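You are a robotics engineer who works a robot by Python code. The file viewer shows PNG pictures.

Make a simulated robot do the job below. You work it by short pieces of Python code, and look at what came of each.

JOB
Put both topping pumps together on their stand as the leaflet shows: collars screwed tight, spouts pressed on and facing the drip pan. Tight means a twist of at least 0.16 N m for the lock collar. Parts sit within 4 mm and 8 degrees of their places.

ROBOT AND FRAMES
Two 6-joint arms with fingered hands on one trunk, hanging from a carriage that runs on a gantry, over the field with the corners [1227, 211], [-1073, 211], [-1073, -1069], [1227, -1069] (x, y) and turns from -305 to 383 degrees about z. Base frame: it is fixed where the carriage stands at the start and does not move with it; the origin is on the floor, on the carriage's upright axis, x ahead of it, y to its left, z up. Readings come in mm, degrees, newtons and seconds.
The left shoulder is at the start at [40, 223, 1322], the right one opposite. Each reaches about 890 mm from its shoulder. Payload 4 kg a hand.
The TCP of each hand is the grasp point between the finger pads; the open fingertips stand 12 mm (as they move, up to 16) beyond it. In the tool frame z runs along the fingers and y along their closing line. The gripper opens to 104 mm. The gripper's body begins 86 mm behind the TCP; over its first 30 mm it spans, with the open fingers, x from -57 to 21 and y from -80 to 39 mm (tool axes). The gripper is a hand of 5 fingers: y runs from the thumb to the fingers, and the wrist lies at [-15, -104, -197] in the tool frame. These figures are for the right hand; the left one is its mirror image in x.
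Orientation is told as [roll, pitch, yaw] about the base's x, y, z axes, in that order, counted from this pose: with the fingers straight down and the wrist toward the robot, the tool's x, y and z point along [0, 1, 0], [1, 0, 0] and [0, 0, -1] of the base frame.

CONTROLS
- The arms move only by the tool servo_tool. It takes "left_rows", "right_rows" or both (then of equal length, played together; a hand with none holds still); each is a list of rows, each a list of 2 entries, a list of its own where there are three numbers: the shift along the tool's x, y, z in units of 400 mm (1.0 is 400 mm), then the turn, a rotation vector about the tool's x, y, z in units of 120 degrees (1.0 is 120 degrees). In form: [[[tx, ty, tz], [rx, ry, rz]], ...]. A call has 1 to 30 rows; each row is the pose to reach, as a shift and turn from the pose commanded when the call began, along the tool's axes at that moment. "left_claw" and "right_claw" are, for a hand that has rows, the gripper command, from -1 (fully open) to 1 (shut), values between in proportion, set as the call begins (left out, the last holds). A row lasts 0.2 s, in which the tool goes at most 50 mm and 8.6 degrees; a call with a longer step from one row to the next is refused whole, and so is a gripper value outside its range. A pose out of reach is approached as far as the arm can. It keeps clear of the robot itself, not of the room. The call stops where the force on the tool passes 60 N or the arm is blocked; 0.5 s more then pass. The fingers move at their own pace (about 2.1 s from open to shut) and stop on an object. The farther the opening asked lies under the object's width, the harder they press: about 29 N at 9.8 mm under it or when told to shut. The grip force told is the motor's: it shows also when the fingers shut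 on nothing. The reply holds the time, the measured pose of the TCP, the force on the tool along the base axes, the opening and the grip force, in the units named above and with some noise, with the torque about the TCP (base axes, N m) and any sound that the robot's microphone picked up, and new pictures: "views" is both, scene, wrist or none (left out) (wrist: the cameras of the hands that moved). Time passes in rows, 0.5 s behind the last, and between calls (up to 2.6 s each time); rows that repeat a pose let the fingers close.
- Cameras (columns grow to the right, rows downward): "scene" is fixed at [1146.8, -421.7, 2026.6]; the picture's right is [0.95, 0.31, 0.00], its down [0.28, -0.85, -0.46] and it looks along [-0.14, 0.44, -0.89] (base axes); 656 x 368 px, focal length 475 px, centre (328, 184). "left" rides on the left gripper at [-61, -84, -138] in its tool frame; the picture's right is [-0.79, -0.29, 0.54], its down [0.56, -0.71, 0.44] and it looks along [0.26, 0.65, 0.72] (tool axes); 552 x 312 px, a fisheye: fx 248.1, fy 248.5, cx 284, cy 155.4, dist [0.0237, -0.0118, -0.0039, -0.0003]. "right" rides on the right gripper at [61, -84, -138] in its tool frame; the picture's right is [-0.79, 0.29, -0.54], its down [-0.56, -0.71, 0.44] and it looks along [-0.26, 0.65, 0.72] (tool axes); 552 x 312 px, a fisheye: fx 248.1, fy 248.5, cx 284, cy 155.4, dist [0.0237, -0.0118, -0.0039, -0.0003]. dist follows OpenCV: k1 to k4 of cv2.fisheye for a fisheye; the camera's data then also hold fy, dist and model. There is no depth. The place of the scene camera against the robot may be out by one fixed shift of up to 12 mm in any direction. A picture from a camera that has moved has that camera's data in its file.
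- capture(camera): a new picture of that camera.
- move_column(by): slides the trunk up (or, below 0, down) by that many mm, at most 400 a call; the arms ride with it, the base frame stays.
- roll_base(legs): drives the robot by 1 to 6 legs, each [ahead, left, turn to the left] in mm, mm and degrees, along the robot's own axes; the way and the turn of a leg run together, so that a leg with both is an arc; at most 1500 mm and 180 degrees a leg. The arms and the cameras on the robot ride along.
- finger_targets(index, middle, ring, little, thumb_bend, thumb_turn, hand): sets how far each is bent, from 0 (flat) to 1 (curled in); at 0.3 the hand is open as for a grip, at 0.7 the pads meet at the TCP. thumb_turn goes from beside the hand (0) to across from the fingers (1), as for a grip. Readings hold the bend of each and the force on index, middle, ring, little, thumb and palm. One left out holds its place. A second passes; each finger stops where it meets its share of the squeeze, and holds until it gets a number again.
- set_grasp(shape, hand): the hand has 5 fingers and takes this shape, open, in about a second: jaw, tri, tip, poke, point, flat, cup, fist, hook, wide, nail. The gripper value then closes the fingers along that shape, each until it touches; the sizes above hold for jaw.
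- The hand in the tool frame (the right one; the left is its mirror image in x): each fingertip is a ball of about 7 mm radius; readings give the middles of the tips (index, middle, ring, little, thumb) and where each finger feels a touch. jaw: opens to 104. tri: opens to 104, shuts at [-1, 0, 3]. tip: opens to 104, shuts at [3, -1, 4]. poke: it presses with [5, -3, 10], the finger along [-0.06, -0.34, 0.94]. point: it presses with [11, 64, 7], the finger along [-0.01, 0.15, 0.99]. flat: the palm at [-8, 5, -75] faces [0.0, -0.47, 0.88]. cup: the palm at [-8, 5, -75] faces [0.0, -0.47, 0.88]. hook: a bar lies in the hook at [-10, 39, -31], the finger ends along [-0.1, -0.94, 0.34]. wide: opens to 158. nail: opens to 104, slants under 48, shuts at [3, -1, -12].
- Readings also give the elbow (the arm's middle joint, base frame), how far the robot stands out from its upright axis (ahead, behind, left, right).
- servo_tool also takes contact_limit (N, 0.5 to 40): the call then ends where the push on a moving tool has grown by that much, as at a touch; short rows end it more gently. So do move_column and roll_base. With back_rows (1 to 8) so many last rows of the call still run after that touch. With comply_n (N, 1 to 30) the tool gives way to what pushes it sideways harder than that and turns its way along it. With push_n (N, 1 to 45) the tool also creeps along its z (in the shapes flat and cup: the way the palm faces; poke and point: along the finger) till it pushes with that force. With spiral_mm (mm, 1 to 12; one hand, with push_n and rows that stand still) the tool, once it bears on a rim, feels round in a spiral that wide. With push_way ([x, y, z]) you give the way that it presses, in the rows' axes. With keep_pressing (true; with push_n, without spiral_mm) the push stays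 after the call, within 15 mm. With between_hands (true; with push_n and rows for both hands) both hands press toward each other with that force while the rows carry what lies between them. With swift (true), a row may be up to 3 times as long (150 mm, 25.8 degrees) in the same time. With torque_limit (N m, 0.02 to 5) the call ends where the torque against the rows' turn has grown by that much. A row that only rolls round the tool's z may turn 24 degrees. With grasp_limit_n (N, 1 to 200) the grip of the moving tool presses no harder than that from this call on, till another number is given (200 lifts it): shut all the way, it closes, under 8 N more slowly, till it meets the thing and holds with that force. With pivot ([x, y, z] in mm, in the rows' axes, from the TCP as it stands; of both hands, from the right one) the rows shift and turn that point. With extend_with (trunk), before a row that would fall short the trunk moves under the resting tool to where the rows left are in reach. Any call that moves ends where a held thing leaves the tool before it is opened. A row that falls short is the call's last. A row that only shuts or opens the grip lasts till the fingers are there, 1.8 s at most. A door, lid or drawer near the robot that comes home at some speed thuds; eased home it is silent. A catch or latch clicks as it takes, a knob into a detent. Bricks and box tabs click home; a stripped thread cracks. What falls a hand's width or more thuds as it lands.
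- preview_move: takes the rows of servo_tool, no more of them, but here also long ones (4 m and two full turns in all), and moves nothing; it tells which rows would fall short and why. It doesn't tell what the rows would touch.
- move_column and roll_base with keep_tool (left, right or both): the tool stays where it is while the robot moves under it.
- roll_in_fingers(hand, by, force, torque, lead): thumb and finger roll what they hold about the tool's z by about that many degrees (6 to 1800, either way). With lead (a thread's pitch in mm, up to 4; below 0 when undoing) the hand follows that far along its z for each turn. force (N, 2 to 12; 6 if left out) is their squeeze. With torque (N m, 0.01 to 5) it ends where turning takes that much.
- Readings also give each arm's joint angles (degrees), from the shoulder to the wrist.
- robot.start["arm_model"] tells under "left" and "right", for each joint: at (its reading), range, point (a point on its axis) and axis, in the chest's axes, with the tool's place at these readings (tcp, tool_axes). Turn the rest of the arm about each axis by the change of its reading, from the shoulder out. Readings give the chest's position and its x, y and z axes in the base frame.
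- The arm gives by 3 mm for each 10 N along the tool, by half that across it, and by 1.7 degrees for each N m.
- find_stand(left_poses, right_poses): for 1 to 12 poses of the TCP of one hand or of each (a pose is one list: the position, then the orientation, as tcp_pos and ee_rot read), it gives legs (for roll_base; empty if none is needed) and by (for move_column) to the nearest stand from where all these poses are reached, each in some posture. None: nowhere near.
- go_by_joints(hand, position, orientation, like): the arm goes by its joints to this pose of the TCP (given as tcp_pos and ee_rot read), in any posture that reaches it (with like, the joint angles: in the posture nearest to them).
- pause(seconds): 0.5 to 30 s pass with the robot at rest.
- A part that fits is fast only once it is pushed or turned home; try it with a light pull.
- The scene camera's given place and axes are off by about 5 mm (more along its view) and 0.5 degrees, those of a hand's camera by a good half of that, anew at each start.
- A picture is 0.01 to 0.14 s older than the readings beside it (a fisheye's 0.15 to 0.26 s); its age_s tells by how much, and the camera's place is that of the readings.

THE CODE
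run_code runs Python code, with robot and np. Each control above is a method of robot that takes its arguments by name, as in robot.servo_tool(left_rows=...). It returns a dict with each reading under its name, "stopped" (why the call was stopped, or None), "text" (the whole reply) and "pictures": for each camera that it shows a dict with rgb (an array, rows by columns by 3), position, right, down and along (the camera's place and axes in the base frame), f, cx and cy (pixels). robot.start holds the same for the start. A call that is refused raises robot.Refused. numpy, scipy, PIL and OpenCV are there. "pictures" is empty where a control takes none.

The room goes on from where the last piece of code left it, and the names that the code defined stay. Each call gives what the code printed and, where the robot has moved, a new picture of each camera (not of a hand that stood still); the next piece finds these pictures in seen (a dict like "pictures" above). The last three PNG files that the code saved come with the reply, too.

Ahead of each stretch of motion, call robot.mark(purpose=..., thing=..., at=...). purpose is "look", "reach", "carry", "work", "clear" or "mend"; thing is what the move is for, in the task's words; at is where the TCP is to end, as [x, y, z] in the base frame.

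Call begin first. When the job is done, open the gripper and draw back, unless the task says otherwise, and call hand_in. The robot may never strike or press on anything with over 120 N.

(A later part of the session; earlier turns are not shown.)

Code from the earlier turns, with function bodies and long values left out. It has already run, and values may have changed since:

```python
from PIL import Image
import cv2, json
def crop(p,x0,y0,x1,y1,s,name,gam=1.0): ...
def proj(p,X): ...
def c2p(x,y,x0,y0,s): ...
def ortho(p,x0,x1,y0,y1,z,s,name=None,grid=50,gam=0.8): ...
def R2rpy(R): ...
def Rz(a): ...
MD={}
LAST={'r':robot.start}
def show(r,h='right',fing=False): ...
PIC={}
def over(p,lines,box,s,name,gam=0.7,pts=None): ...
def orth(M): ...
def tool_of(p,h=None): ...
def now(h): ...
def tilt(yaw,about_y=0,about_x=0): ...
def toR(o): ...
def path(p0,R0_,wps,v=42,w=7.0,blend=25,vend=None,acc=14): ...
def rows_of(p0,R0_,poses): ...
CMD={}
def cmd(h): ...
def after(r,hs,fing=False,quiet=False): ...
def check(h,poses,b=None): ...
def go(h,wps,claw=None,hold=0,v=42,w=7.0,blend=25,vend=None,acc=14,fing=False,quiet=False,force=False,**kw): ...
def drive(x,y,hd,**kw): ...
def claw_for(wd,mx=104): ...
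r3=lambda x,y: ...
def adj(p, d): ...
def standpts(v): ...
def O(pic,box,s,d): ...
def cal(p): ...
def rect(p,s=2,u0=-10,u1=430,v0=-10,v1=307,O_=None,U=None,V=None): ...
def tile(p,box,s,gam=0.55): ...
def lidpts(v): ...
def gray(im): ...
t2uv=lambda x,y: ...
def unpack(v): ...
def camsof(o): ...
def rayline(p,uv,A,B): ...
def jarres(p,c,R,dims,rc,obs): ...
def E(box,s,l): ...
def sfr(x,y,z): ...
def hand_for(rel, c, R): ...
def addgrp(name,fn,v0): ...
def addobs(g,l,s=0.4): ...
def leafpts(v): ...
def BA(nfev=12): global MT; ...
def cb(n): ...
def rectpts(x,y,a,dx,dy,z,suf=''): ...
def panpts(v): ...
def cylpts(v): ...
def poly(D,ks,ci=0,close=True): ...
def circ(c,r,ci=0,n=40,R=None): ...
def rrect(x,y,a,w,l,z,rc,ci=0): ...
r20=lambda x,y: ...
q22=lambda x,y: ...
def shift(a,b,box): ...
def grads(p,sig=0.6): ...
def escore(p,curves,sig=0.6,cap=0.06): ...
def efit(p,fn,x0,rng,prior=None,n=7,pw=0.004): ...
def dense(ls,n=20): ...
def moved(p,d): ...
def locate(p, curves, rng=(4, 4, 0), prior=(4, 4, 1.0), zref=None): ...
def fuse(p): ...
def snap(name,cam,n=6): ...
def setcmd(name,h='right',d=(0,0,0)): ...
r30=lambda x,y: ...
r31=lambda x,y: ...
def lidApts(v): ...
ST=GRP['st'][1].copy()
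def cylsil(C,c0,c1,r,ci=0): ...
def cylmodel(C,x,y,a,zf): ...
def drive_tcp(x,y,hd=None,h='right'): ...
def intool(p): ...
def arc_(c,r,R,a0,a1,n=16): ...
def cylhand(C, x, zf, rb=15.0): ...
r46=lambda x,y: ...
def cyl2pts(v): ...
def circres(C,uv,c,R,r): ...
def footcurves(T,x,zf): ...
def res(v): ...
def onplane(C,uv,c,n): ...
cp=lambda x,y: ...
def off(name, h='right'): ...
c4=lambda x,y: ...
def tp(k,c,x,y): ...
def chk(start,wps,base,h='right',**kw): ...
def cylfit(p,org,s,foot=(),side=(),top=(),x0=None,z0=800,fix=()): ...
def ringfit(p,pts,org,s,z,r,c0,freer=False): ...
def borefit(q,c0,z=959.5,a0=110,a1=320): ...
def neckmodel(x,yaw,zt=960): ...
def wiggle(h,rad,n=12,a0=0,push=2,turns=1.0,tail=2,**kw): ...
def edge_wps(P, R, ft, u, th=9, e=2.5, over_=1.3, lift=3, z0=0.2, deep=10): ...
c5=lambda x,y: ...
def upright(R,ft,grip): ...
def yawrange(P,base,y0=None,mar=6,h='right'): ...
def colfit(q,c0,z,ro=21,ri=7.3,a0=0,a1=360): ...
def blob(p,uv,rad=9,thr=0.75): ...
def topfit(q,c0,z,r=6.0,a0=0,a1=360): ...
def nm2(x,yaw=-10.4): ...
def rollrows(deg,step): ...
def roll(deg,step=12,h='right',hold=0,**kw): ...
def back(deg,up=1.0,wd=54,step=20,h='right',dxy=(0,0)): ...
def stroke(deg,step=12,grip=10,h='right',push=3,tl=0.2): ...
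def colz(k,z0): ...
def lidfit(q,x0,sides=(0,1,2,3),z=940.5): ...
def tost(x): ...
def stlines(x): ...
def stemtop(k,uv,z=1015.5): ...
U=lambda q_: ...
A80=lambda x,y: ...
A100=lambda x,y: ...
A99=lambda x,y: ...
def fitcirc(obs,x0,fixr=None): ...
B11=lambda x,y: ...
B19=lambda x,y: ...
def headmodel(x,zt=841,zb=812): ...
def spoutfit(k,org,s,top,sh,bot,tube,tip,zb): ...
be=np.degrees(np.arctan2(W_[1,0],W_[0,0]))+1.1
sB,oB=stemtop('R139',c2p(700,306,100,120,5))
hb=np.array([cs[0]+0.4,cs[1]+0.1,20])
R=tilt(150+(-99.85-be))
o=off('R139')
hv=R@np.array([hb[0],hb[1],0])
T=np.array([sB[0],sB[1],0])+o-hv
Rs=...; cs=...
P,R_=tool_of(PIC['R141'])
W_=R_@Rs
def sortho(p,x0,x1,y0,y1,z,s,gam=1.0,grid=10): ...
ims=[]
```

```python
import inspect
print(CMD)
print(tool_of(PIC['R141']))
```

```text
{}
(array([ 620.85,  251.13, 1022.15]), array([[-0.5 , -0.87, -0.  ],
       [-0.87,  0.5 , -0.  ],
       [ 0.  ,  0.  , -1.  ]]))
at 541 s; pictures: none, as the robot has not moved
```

```python
print(sorted(PIC.keys()))
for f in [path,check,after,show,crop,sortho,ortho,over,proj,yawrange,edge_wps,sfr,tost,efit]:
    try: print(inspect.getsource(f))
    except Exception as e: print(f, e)
from PIL import Image
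for n in ['R129','R130','R137']:
    Image.fromarray(np.clip(PIC[n]['rgb'],0,255).astype(np.uint8)).resize((1104,624),Image.BICUBIC).save(n+'.png')
```

```text
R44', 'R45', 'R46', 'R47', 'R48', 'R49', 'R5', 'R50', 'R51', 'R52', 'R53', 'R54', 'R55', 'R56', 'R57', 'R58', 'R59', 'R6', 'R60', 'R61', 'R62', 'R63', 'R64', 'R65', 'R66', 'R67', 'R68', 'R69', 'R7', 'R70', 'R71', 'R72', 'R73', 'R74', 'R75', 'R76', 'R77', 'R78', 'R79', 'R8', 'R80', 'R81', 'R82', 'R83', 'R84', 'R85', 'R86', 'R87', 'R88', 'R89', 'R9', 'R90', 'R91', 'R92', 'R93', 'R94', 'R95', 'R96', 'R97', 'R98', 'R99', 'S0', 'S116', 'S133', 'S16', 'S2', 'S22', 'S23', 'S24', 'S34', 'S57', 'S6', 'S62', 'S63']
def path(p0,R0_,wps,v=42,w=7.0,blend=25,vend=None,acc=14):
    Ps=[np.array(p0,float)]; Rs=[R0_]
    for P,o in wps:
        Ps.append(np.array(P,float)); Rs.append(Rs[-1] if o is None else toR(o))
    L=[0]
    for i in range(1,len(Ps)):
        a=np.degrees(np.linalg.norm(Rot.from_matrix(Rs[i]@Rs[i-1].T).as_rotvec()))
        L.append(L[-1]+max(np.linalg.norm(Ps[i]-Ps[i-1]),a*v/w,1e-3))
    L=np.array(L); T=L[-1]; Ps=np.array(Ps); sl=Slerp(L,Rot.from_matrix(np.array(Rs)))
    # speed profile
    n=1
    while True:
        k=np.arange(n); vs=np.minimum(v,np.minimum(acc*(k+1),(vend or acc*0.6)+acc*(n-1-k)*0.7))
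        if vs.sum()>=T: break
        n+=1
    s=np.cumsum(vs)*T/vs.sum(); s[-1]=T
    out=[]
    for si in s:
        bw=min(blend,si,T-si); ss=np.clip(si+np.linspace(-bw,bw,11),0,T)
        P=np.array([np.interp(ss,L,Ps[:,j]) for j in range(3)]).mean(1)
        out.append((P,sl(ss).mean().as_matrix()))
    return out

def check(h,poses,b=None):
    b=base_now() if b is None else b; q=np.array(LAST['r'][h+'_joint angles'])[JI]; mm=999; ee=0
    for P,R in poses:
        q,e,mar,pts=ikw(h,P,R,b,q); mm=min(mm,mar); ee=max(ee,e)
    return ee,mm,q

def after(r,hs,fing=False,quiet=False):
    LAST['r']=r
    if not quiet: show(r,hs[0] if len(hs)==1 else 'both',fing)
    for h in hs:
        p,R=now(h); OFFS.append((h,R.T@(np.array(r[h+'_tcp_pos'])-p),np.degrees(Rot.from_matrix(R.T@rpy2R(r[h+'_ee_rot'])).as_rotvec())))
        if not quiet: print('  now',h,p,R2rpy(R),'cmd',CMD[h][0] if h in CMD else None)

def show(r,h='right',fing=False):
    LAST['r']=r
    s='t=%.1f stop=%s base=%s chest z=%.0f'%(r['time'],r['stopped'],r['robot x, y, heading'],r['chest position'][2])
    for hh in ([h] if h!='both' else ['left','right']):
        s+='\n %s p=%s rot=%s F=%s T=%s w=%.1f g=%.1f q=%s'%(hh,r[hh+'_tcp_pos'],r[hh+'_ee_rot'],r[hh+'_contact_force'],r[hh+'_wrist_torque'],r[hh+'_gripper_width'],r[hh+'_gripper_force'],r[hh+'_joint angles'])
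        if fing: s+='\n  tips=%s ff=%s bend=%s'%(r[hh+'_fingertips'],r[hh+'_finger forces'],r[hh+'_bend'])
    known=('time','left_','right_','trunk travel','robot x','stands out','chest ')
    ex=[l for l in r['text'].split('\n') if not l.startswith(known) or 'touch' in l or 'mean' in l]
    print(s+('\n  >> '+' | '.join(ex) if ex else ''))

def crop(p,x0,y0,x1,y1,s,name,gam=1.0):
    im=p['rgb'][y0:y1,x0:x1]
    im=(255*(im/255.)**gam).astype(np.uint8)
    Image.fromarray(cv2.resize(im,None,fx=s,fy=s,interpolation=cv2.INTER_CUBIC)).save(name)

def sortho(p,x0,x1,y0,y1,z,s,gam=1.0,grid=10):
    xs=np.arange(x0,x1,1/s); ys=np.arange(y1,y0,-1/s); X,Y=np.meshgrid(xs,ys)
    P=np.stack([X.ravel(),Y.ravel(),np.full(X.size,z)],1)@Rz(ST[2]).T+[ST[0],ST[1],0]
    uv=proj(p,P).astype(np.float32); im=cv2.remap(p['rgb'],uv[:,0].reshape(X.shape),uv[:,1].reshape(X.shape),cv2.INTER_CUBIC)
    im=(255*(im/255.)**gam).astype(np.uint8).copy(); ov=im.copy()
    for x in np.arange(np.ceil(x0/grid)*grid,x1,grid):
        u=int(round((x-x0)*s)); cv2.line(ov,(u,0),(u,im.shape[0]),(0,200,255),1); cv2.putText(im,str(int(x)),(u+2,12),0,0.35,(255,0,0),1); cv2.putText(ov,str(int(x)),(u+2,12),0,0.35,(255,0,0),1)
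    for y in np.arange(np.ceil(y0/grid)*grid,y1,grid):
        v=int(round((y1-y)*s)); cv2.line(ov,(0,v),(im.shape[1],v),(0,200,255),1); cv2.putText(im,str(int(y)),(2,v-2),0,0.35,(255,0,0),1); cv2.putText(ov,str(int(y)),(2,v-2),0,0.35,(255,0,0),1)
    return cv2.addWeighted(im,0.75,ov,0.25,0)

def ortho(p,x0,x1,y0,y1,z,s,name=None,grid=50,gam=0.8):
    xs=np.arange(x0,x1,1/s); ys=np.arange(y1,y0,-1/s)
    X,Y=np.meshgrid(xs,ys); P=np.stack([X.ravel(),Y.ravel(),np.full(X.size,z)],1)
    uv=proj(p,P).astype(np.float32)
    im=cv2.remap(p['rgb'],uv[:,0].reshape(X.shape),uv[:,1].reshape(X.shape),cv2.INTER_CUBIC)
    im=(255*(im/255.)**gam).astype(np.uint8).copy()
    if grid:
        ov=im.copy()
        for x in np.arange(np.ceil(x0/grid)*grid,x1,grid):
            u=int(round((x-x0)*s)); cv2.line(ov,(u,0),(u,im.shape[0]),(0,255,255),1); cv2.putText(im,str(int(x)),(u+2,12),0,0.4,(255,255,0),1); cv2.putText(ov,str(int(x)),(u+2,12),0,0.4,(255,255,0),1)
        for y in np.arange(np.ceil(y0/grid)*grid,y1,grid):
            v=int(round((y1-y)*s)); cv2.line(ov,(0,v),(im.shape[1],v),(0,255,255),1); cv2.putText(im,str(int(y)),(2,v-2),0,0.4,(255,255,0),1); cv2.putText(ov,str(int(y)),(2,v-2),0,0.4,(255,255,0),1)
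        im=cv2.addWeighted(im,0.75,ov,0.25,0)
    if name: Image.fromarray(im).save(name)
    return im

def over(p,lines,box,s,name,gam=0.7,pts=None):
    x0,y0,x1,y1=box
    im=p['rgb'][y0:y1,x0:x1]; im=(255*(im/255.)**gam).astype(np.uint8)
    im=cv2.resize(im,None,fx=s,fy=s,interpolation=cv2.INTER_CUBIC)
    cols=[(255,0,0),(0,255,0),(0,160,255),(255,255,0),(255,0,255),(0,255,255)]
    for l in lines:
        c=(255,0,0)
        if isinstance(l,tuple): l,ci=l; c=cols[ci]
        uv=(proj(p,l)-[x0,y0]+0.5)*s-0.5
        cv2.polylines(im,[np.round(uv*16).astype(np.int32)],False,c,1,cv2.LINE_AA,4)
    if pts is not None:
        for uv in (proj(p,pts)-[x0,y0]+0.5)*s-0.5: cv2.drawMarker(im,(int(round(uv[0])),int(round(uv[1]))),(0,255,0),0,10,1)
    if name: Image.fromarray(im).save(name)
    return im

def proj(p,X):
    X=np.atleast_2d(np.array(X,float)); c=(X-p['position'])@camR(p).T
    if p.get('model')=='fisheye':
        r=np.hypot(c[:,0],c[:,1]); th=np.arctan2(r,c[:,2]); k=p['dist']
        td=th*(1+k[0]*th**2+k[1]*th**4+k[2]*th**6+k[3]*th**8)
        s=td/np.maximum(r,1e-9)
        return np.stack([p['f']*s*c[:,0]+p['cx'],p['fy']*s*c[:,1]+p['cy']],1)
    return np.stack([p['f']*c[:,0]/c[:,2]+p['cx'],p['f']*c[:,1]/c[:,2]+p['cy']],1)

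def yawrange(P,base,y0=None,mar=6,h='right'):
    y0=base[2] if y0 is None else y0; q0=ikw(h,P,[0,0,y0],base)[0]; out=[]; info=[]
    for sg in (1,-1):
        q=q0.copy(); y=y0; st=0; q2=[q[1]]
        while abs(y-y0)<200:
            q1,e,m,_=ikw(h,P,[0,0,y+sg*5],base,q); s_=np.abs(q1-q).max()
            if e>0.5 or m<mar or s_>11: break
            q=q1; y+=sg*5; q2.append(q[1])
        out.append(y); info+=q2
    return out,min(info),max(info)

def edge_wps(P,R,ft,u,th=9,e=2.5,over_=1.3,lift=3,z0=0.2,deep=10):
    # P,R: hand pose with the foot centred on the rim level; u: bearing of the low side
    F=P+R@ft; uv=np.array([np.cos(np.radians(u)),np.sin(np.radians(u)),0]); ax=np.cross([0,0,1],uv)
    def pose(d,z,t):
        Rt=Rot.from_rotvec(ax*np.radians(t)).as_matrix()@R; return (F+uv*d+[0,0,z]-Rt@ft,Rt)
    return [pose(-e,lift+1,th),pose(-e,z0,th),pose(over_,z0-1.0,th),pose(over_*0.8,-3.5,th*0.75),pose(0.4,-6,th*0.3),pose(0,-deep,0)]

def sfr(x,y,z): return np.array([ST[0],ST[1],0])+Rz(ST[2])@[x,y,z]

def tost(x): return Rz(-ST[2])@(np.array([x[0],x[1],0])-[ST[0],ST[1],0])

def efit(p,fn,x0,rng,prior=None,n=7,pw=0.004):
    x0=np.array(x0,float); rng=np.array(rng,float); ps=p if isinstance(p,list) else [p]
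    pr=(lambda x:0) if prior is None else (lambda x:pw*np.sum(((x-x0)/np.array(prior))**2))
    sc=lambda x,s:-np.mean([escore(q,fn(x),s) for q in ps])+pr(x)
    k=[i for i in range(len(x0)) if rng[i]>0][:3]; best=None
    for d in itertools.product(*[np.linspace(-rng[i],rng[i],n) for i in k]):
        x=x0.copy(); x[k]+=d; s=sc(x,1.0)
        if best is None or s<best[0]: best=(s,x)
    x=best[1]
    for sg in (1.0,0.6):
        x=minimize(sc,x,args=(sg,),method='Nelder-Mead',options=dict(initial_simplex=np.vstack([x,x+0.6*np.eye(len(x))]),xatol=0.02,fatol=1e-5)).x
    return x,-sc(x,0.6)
at 541 s; pictures: R129.png, R130.png, R137.png
```

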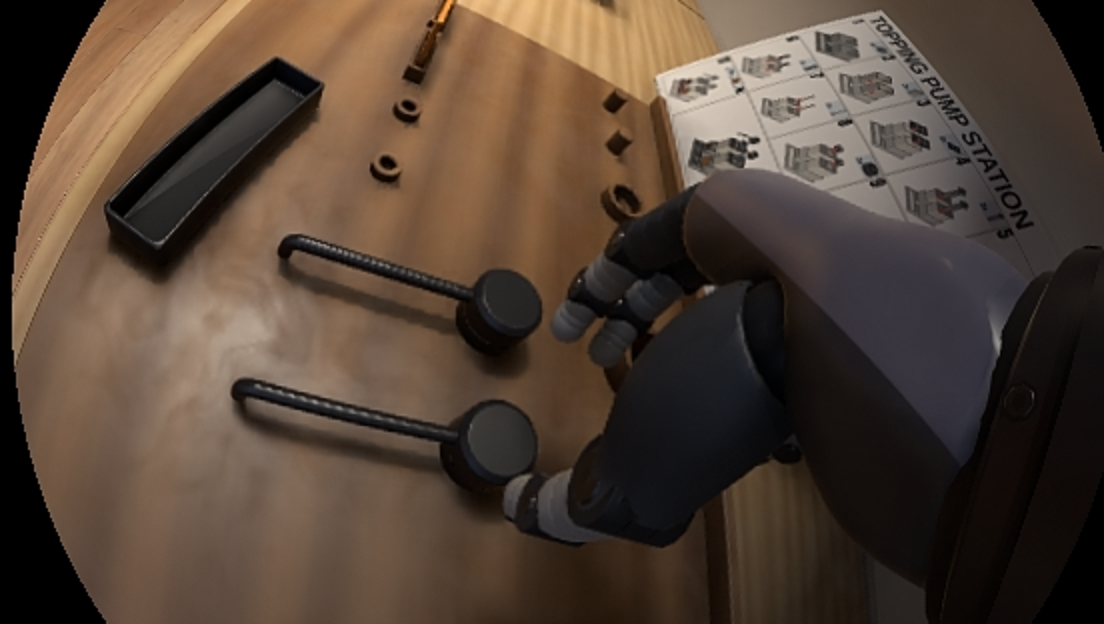

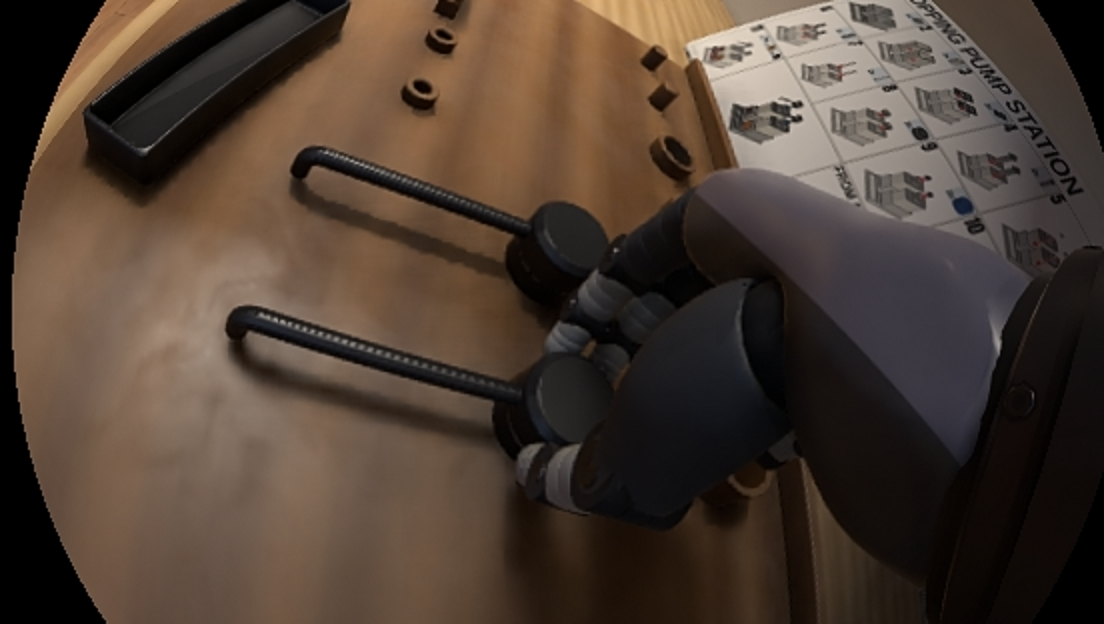

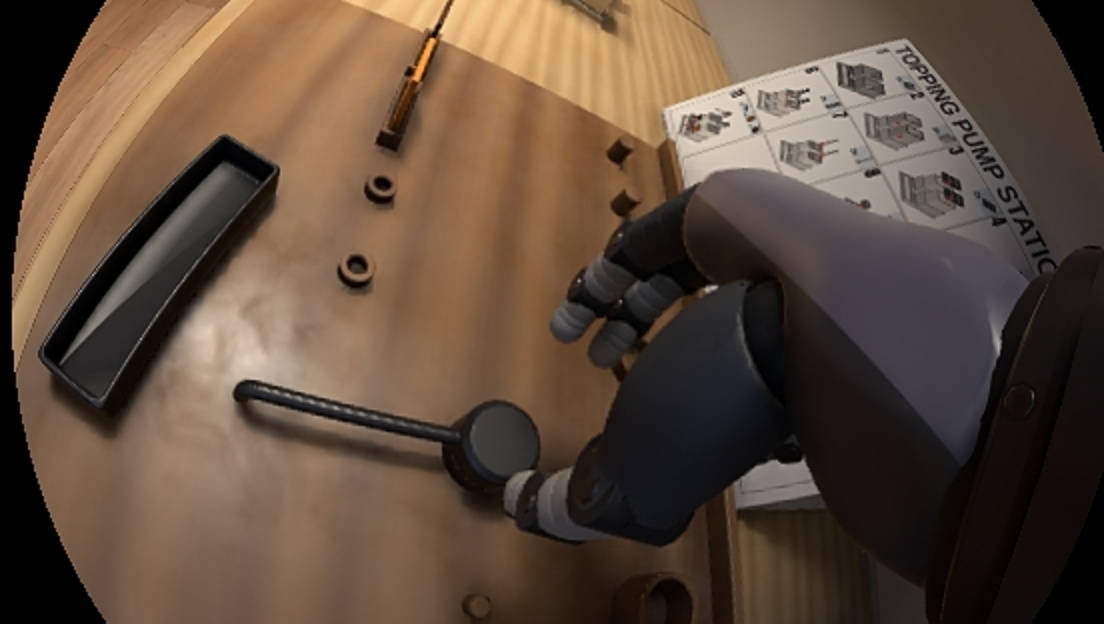

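```python
CMD['right']=tool_of(PIC['R141'])
P,R=cmd('right'); yaw=R2rpy(R)[2]; print(P,yaw)
robot.mark(purpose='clear',thing='spout',at=[float(P[0]),float(P[1]),1072.0])
r=go('right',[(P+[0,0,1],yaw-1)],claw=claw_for(52),hold=2,fing=True)
print(r['stopped'])
if not r['stopped'] and r['right_gripper_width']>46:
    r=go('right',[(P+[0,0,50],yaw-1)],hold=1,v=30,contact_limit=None) if False else go('right',[(P+[0,0,50],yaw-1)],hold=1,v=30)
    snap('R142','right')
    crop(PIC['R142'],0,0,552,312,2,'a.png',0.7)
```

```text
[ 620.85  251.13 1022.15] 150.12017659398785
t=541.7 stop=None base=[287.7, -303.9, 89.8] chest z=1321
 right p=[621.0, 250.7, 1021.9] rot=[-0.1, 0.3, 149.3] F=[-0.5, -0.9, -0.1] T=[-0.01, -0.03, -0.04] w=44.4 g=0.2 q=[31.8, 26.9, 0.0, 96.4, 59.2, -102.6, -42.5]
  tips=[[8.3, 28.5, 4.0], [-9.7, 28.8, 4.0], [-27.6, -5.8, -63.2], [-41.7, -8.1, -68.2], [-0.4, -31.1, 2.0]] ff=[0.0, 0.0, 0.1, 0.0, 0.1, 0.0] bend=[0.53, 0.54, 1.0, 1.0, 0.54, 1.0]
  >> left_mean force: [-0.02, 0.12, -0.34] | right_mean force: [-0.53, -0.17, 1.5] | right joints allow a turn about the tool's z of: [150.0, -20.0]
  now right [ 621.16  251.3  1021.28] [ -0.19   0.29 149.36] cmd [ 620.85  251.13 1023.15]
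None
at 542 s; pictures: scene, right
```

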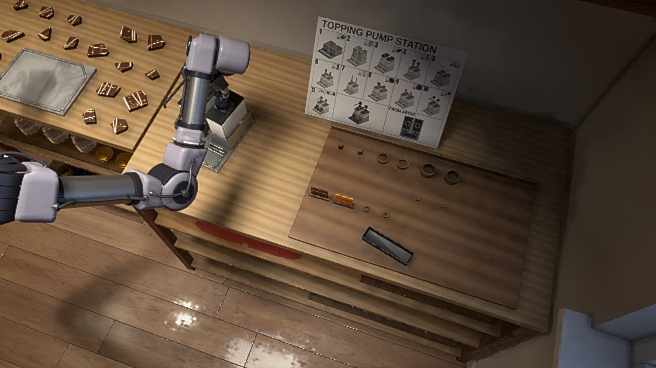

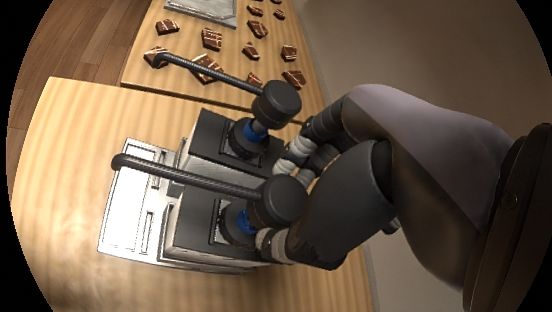

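```python
r=go('right',[(P+[0,0,50],yaw-1)],hold=1,v=30,fing=True)
snap('R142','right')
crop(PIC['R142'],0,0,552,312,2,'a.png',0.7)
```

```text
t=543.4 stop=None base=[287.7, -303.9, 89.8] chest z=1321
 right p=[620.5, 248.9, 1070.1] rot=[-0.2, 0.3, 149.4] F=[-0.5, -1.1, 0.5] T=[0.02, 0.0, -0.01] w=52.5 g=0.1 q=[36.2, 28.2, 0.0, 98.8, 62.0, -107.2, -37.8]
  tips=[[8.8, 32.4, 3.5], [-9.5, 33.2, 4.0], [-26.5, -7.4, -54.6], [-41.3, -11.0, -61.9], [-0.2, -34.2, 2.9]] ff=[0.0, 0.1, 0.0, 0.0, 0.0, 0.1] bend=[0.5, 0.5, 0.95, 0.97, 0.5, 1.0]
  >> right joints allow a turn about the tool's z of: [140.0, -10.0]
  now right [ 620.35  250.97 1069.96] [ -0.3    0.11 149.33] cmd [ 620.85  251.13 1072.15]
at 543 s; pictures: scene, right, a.png
```

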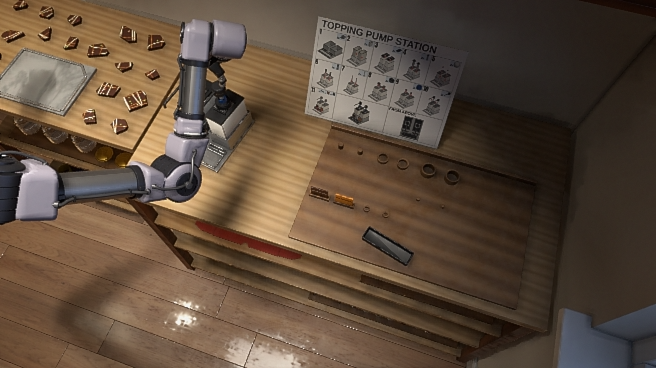

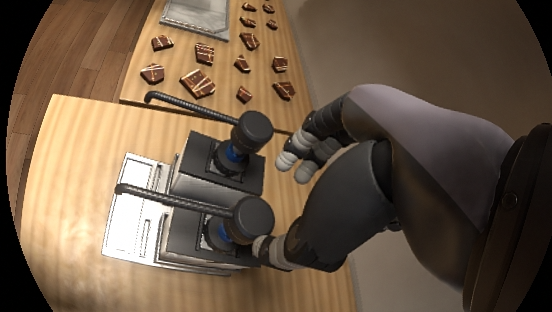

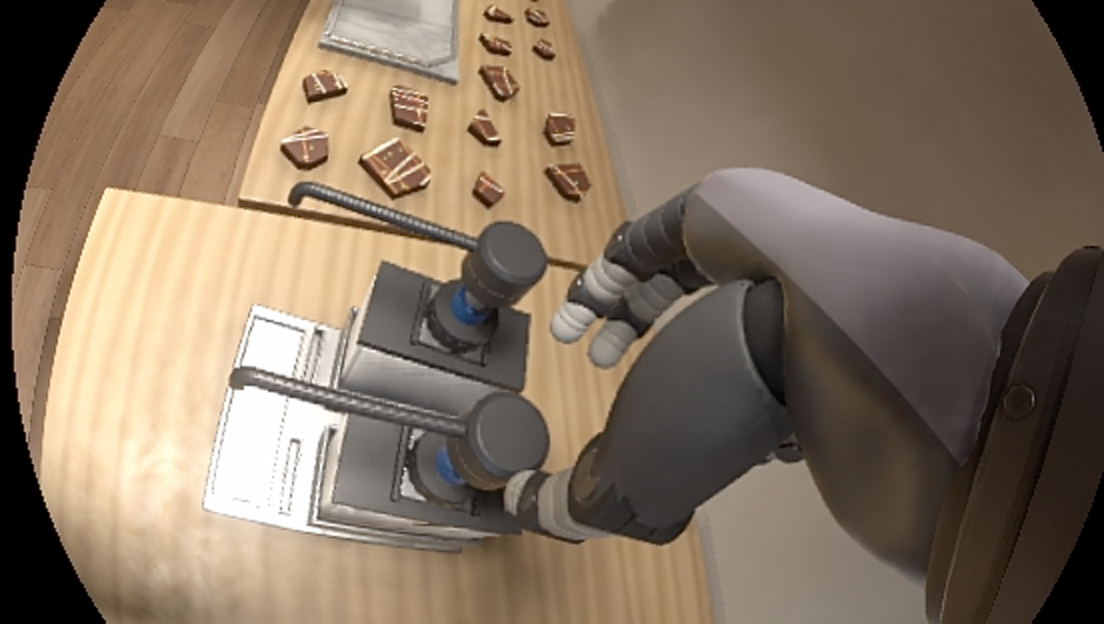

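```python
p=PIC['R142']
a=sortho(p,-90,90,-140,40,1022,4,0.8); b=sortho(p,-95,95,-150,-40,820,5,2.2)
Image.fromarray(a).save('a.png'); Image.fromarray(b).save('b.png')
print(ST)
print(LAST['r']['text'])
```

```text
[577.11 258.36  -9.85  92.08  66.97 118.8  866.84 816.27 166.81 138.69  62.89]
time: 543.4
left_tcp_pos: [-69.9, 163.6, 1043.7]
left_ee_rot: [0.0, 0.0, 89.8]
left_contact_force: [-0.1, 0.2, -1.0]
left_wrist_torque: [-0.04, 0.02, -0.03]
left_gripper_width: 103.8
left_gripper_force: 0.0
left_shape: jaw
left_bend: [0.3, 0.3, 0.3, 0.3, 0.3, 0.98]
left_finger forces: [0.0, 0.0, 0.0, 0.1, 0.1, 0.0]
left_fingertips: [[-10.7, 57.9, 3.3], [10.6, 59.3, 4.1], [30.4, 57.7, 0.0], [55.1, 54.4, -18.2], [0.1, -59.3, 1.4]]
left_joint angles: [8.7, 33.5, 0.0, 130.3, 29.3, -96.4, 21.1]
left_elbow: [-128.7, -185.7, 1042.5]
right_tcp_pos: [620.5, 248.9, 1070.1]
right_ee_rot: [-0.2, 0.3, 149.4]
right_contact_force: [-0.5, -1.1, 0.5]
right_wrist_torque: [0.02, 0.0, -0.01]
right_gripper_width: 52.5
right_gripper_force: 0.1
right_shape: tri
right_bend: [0.5, 0.5, 0.95, 0.97, 0.5, 1.0]
right_finger forces: [0.0, 0.1, 0.0, 0.0, 0.0, 0.1]
right_fingertips: [[8.8, 32.4, 3.5], [-9.5, 33.2, 4.0], [-26.5, -7.4, -54.6], [-41.3, -11.0, -61.9], [-0.2, -34.2, 2.9]]
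right_joint angles: [36.2, 28.2, 0.0, 98.8, 62.0, -107.2, -37.8]
right_elbow: [674.8, -58.2, 1091.2]
right joints allow a turn about the tool's z of: [140.0, -10.0]
trunk travel left (down, up): [-575.0, 225.0]
robot x, y, heading: [287.7, -303.9, 89.8]
stands out: [618.0, 94.0, 489.0, 483.0]
chest position: [287.4, -301.4, 1321.4]
chest axes: [[0.0011, 1.0, 0.0], [-1.0, 0.0011, 0.0], [0.0, 0.0, 1.0]]
at 543 s; pictures: a.png, b.png
```

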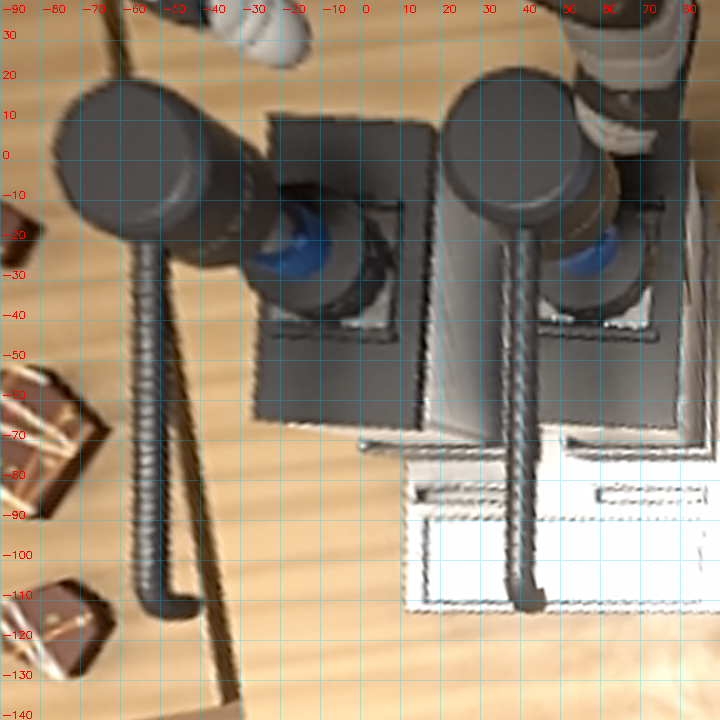

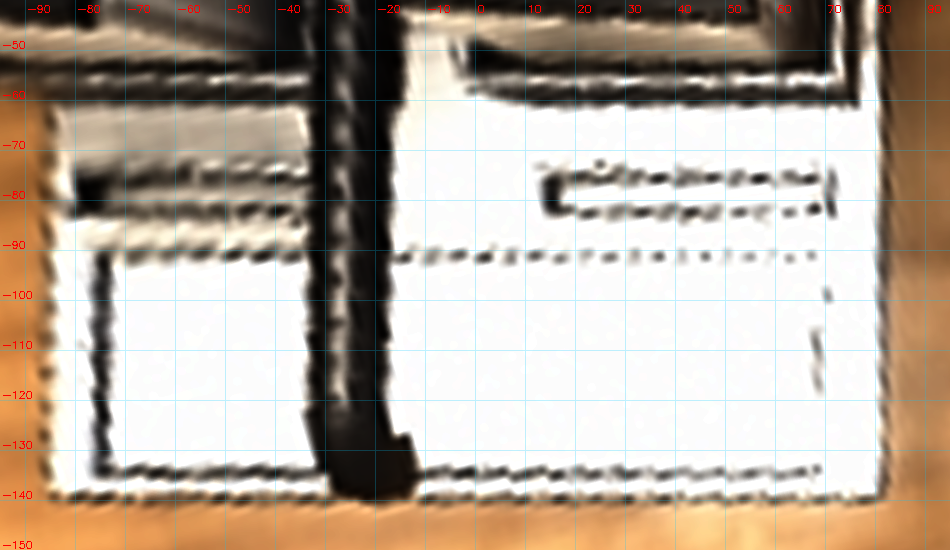

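```python
c=sfr(0,-90,818); rows=[]
for k,p in PIC.items():
    if k[0]=='S': continue
    d=c-p['position']; uv=proj(p,c)[0]; z=d@p['along']
    if z>0 and 20<uv[0]<530 and 10<uv[1]<300 and np.linalg.norm(d)<420:
        rows.append((np.linalg.norm(d),k,uv,tost(p['position'])[:2],p['position'][2]))
rows.sort(key=lambda a:a[0])
for a in rows[:60]: print('%.0f'%a[0],a[1],np.round(a[2]),np.round(a[3]),'%.0f'%a[4])
```

```text
208 R8 [123. 215.] [  30. -123.] 1021
263 R33 [151. 294.] [-25. -82.] 1079
263 R7 [112. 216.] [  30. -123.] 1077
269 R32 [154. 291.] [-27. -85.] 1086
270 R31 [151. 290.] [-24. -85.] 1087
283 R115 [143. 287.] [-13. -87.] 1100
283 R116 [144. 289.] [-16. -86.] 1101
284 R62 [125. 225.] [  67. -107.] 1094
288 R106 [128. 242.] [ 32. -71.] 1104
291 R103 [128. 247.] [ 28. -75.] 1107
294 R73 [123. 251.] [ 29. -98.] 1111
295 R30 [145. 300.] [-21. -79.] 1112
299 R78 [128. 238.] [  40. -102.] 1114
299 R79 [128. 239.] [  40. -102.] 1114
301 R97 [128. 255.] [  30. -103.] 1117
302 R127 [130. 236.] [  41. -106.] 1117
302 R14 [166. 159.] [130. -93.] 1091
310 R72 [124. 250.] [ 30. -99.] 1126
314 R114 [158. 179.] [117. -74.] 1109
322 R24 [161. 272.] [ -23. -115.] 1138
325 R9 [130. 213.] [ 66. -94.] 1136
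326 R34 [158. 278.] [ -25. -106.] 1142
326 R102 [130. 250.] [ 29. -77.] 1143
331 R49 [159. 299.] [-39. -89.] 1147
335 R15 [199. 185.] [141. -86.] 1122
335 R63 [124. 230.] [  58. -102.] 1148
335 R77 [129. 240.] [  42. -104.] 1150
344 R135 [133. 268.] [ 10. -89.] 1162
344 R105 [286. 247.] [-133.   53.] 1101
346 R104 [284. 255.] [-137.   44.] 1105
346 R113 [157. 187.] [119. -75.] 1142
347 R134 [134. 269.] [ 10. -90.] 1164
350 R76 [127. 242.] [  43. -101.] 1165
353 R133 [135. 269.] [ 10. -90.] 1171
358 R141 [144. 201.] [102. -86.] 1161
363 R120 [142. 290.] [-20. -94.] 1180
364 R6 [ 98. 226.] [  31. -123.] 1179
366 R140 [144. 202.] [103. -86.] 1169
368 L69 [417. 237.] [   2. -152.] 1181
369 R126 [117. 233.] [ 59. -94.] 1182
370 R123 [140. 273.] [   0. -101.] 1188
373 R132 [122. 245.] [ 38. -68.] 1188
373 R101 [128. 235.] [ 51. -65.] 1187
374 R96 [128. 255.] [  27. -100.] 1191
375 L1 [384. 240.] [ -16. -180.] 1182
379 R61 [120. 255.] [  75. -134.] 1187
380 R117 [ 95. 231.] [ 78. -91.] 1190
383 R13 [148. 168.] [140. -88.] 1174
384 L88 [455. 187.] [ -74. -193.] 1181
384 R98 [122. 211.] [  91. -107.] 1191
386 R128 [117. 205.] [102. -97.] 1190
390 R56 [121. 256.] [  75. -136.] 1198
390 R57 [121. 256.] [  75. -136.] 1198
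391 R139 [135. 187.] [128. -69.] 1187
392 R59 [117. 254.] [  80. -132.] 1200
392 R60 [117. 254.] [  80. -132.] 1200
393 R58 [120. 254.] [  78. -135.] 1201
394 R55 [119. 257.] [  75. -133.] 1202
396 R136 [135. 230.] [ 69. -83.] 1208
398 R112 [153. 177.] [147. -60.] 1186
at 543 s; pictures: none, as the robot has not moved
```

```python
def tile(names,z,x0=-95,x1=95,y0=-150,y1=-45,s=4,gam=1.6,nc=2):
    ims=[]
    for n in names:
        im=sortho(PIC[n],x0,x1,y0,y1,z,s,gam).copy(); cv2.putText(im,n,(im.shape[1]-70,im.shape[0]-8),0,0.7,(0,0,255),2); ims.append(im)
    while len(ims)%nc: ims.append(ims[0]*0)
    return np.vstack([np.hstack(ims[i:i+nc]) for i in range(0,len(ims),nc)])
Image.fromarray(tile(['R8','R33','R14','R105','L69','L88'],820)).save('a.png')
crop(PIC['R8'],40,90,260,312,5,'b.png',1.3)
crop(PIC['R105'],220,190,380,312,7,'c.png',1.3)
```

```text
at 543 s; pictures: a.png, b.png, c.png
```

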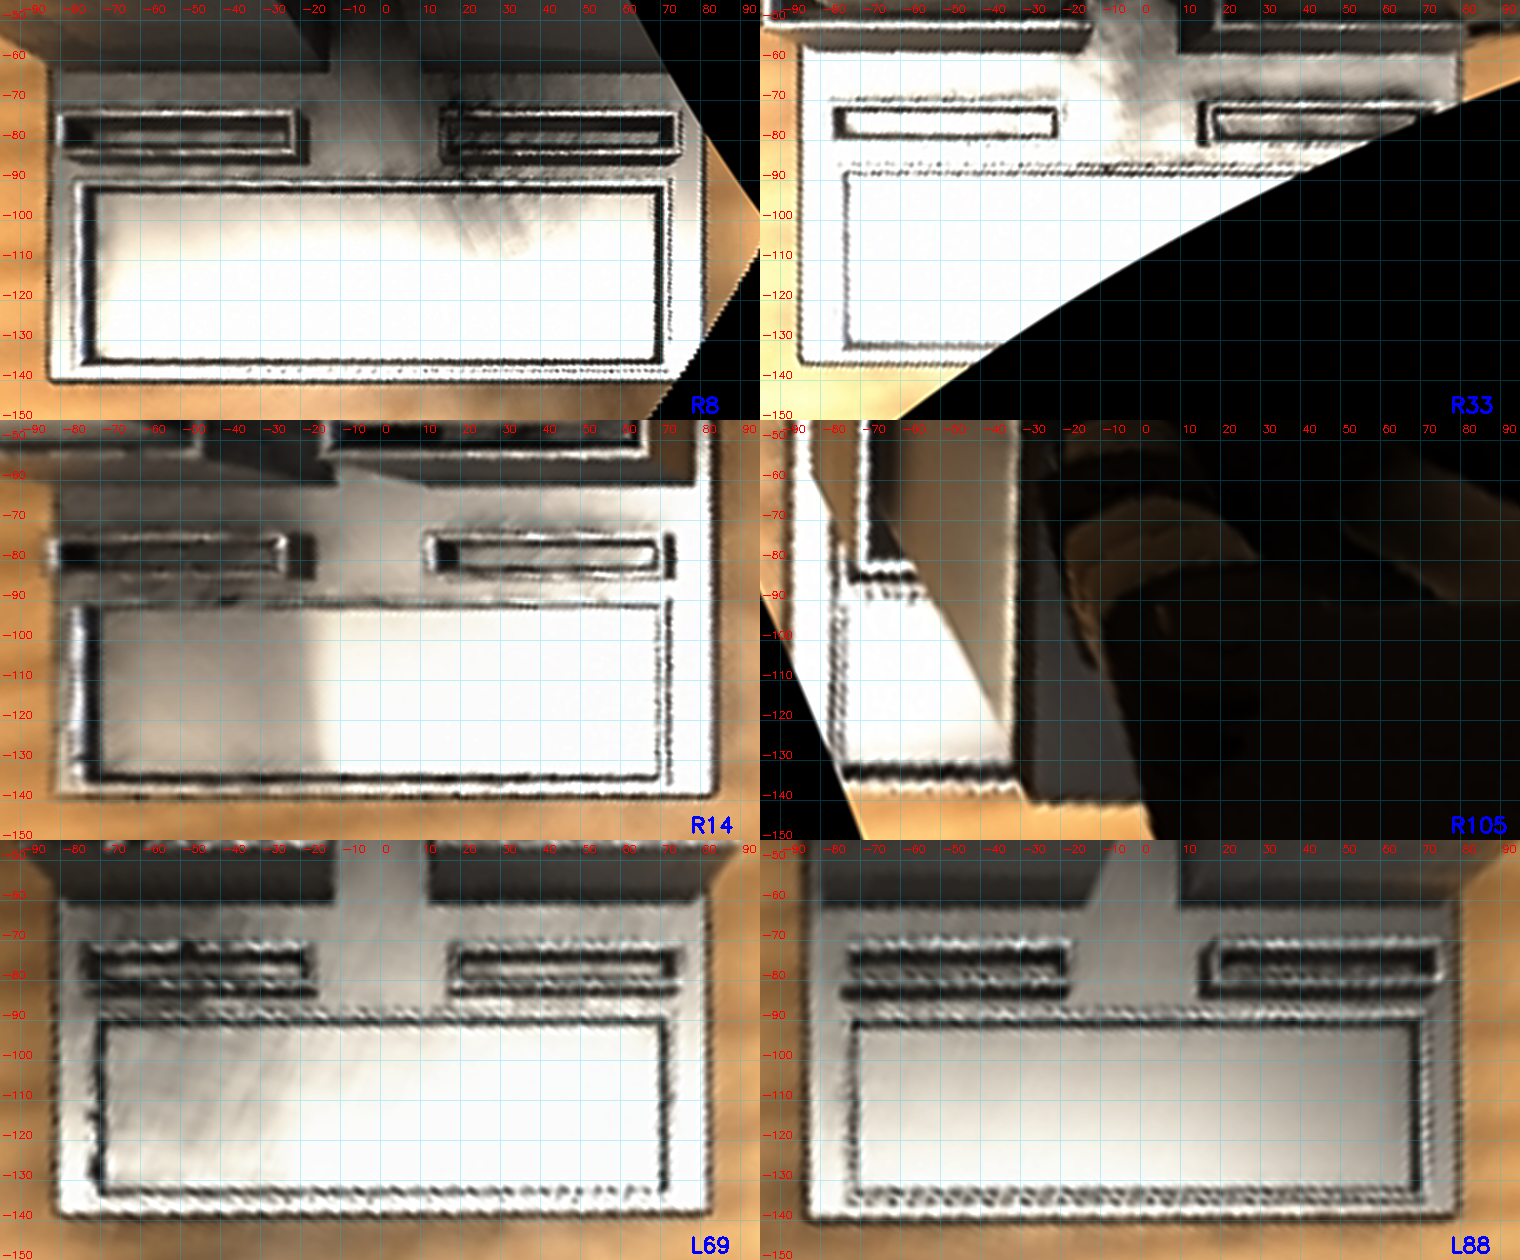

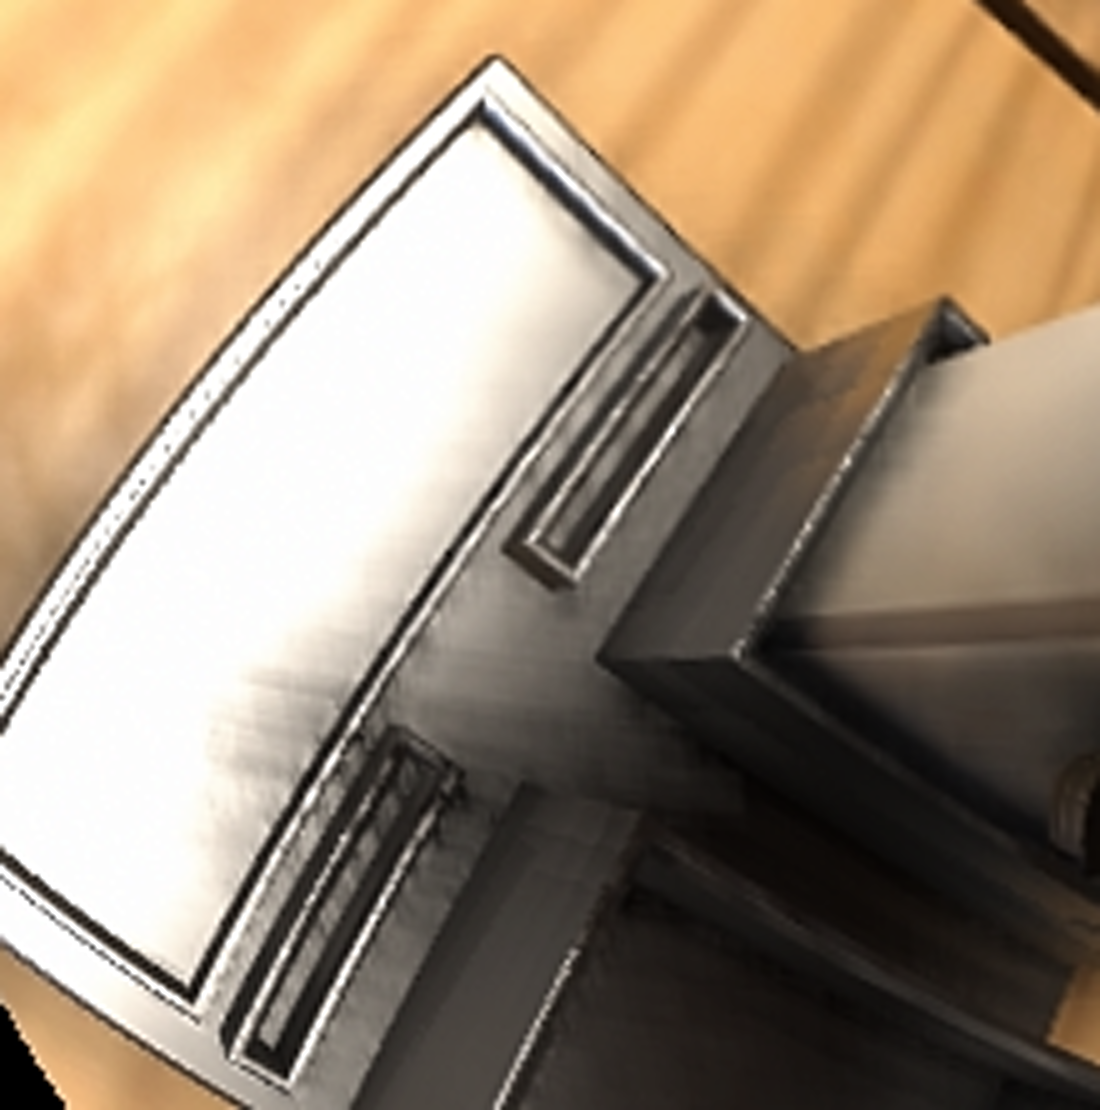

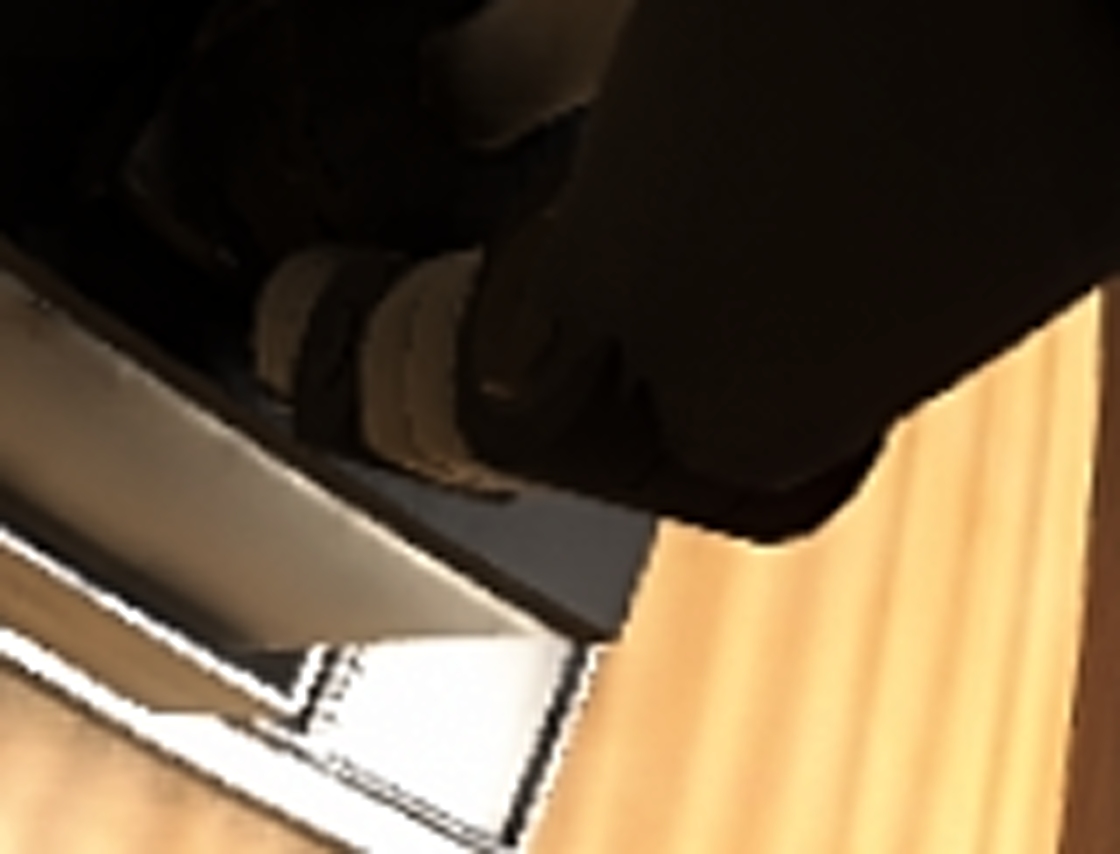

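```python
last=None
for k,p in PIC.items():
    rd=p.get('rd')
    if rd is None or 'right_shape' not in rd: continue
    s=(rd['right_shape'],round(rd['right_gripper_width']/5))
    if s!=last and rd['right_shape'] in('tip','nail'): print(k,rd['right_shape'],rd['right_gripper_width'],rd['right_fingertips'],rd['right_bend'])
    last=s
ims=[]
for k in ['L69','L88','L94','L129','L137']:
    rd=PIC[k]['rd']; print(k,rd['right_shape'],rd['right_tcp_pos'],rd['right_ee_rot'],proj(PIC[k],rd['right_tcp_pos']))
    ims.append((255*(PIC[k]['rgb']/255.)**0.6).astype(np.uint8))
ims.append(ims[0]*0)
Image.fromarray(np.vstack([np.hstack(ims[i:i+2]) for i in (0,2,4)])).save('a.png')
print(MD['right']['rng'])
```

```text
R69 tip 27.3 [[7.1, 18.7, 4.5], [-10.3, -3.3, -47.9], [-25.4, -7.3, -56.0], [-43.0, -9.9, -62.2], [0.1, -21.2, 2.5]] [0.61, 0.93, 0.95, 0.96, 0.59, 1.0]
R70 tip 28.8 [[6.9, 19.9, 4.5], [-9.9, -3.0, -46.6], [-25.4, -7.3, -56.0], [-43.0, -9.9, -62.2], [0.1, -21.7, 3.7]] [0.6, 0.93, 0.95, 0.96, 0.59, 1.0]
R71 tip 10.5 [[7.2, 12.7, 4.6], [-10.0, -3.7, -54.2], [-27.0, -7.2, -61.9], [-42.0, -8.5, -67.8], [-1.4, -13.2, 2.8]] [0.65, 0.97, 1.0, 1.0, 0.66, 1.0]
R73 tip 22.2 [[6.8, 18.0, 4.5], [-9.9, -4.6, -46.8], [-26.4, -6.9, -56.6], [-41.7, -10.4, -60.9], [-0.1, -20.4, 2.7]] [0.61, 0.93, 0.95, 0.96, 0.61, 1.0]
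L69 tip [1253.0, 261.2, 901.4] [0.1, 0.1, 78.0] [[568.74 -18.64]]
L88 tri [1140.7, 297.8, 964.8] [0.1, 0.3, 98.1] [[553.71 -45.55]]
L94 tri [1082.0, 300.3, 961.8] [-0.2, 0.1, 98.0] [[551.67 -46.33]]
L129 tri [1281.6, 204.8, 890.2] [-0.2, 0.2, 159.8] [[563.32 -16.42]]
L137 tri [1211.6, 204.7, 889.2] [0.0, 0.1, 159.9] [[568.31 -13.84]]
[[ -66.  170.]
 [ -23.  147.]
 [   2.  144.]
 [-164.  164.]
 [-115.  115.]
 [-172.  172.]]
at 543 s; pictures: a.png
```

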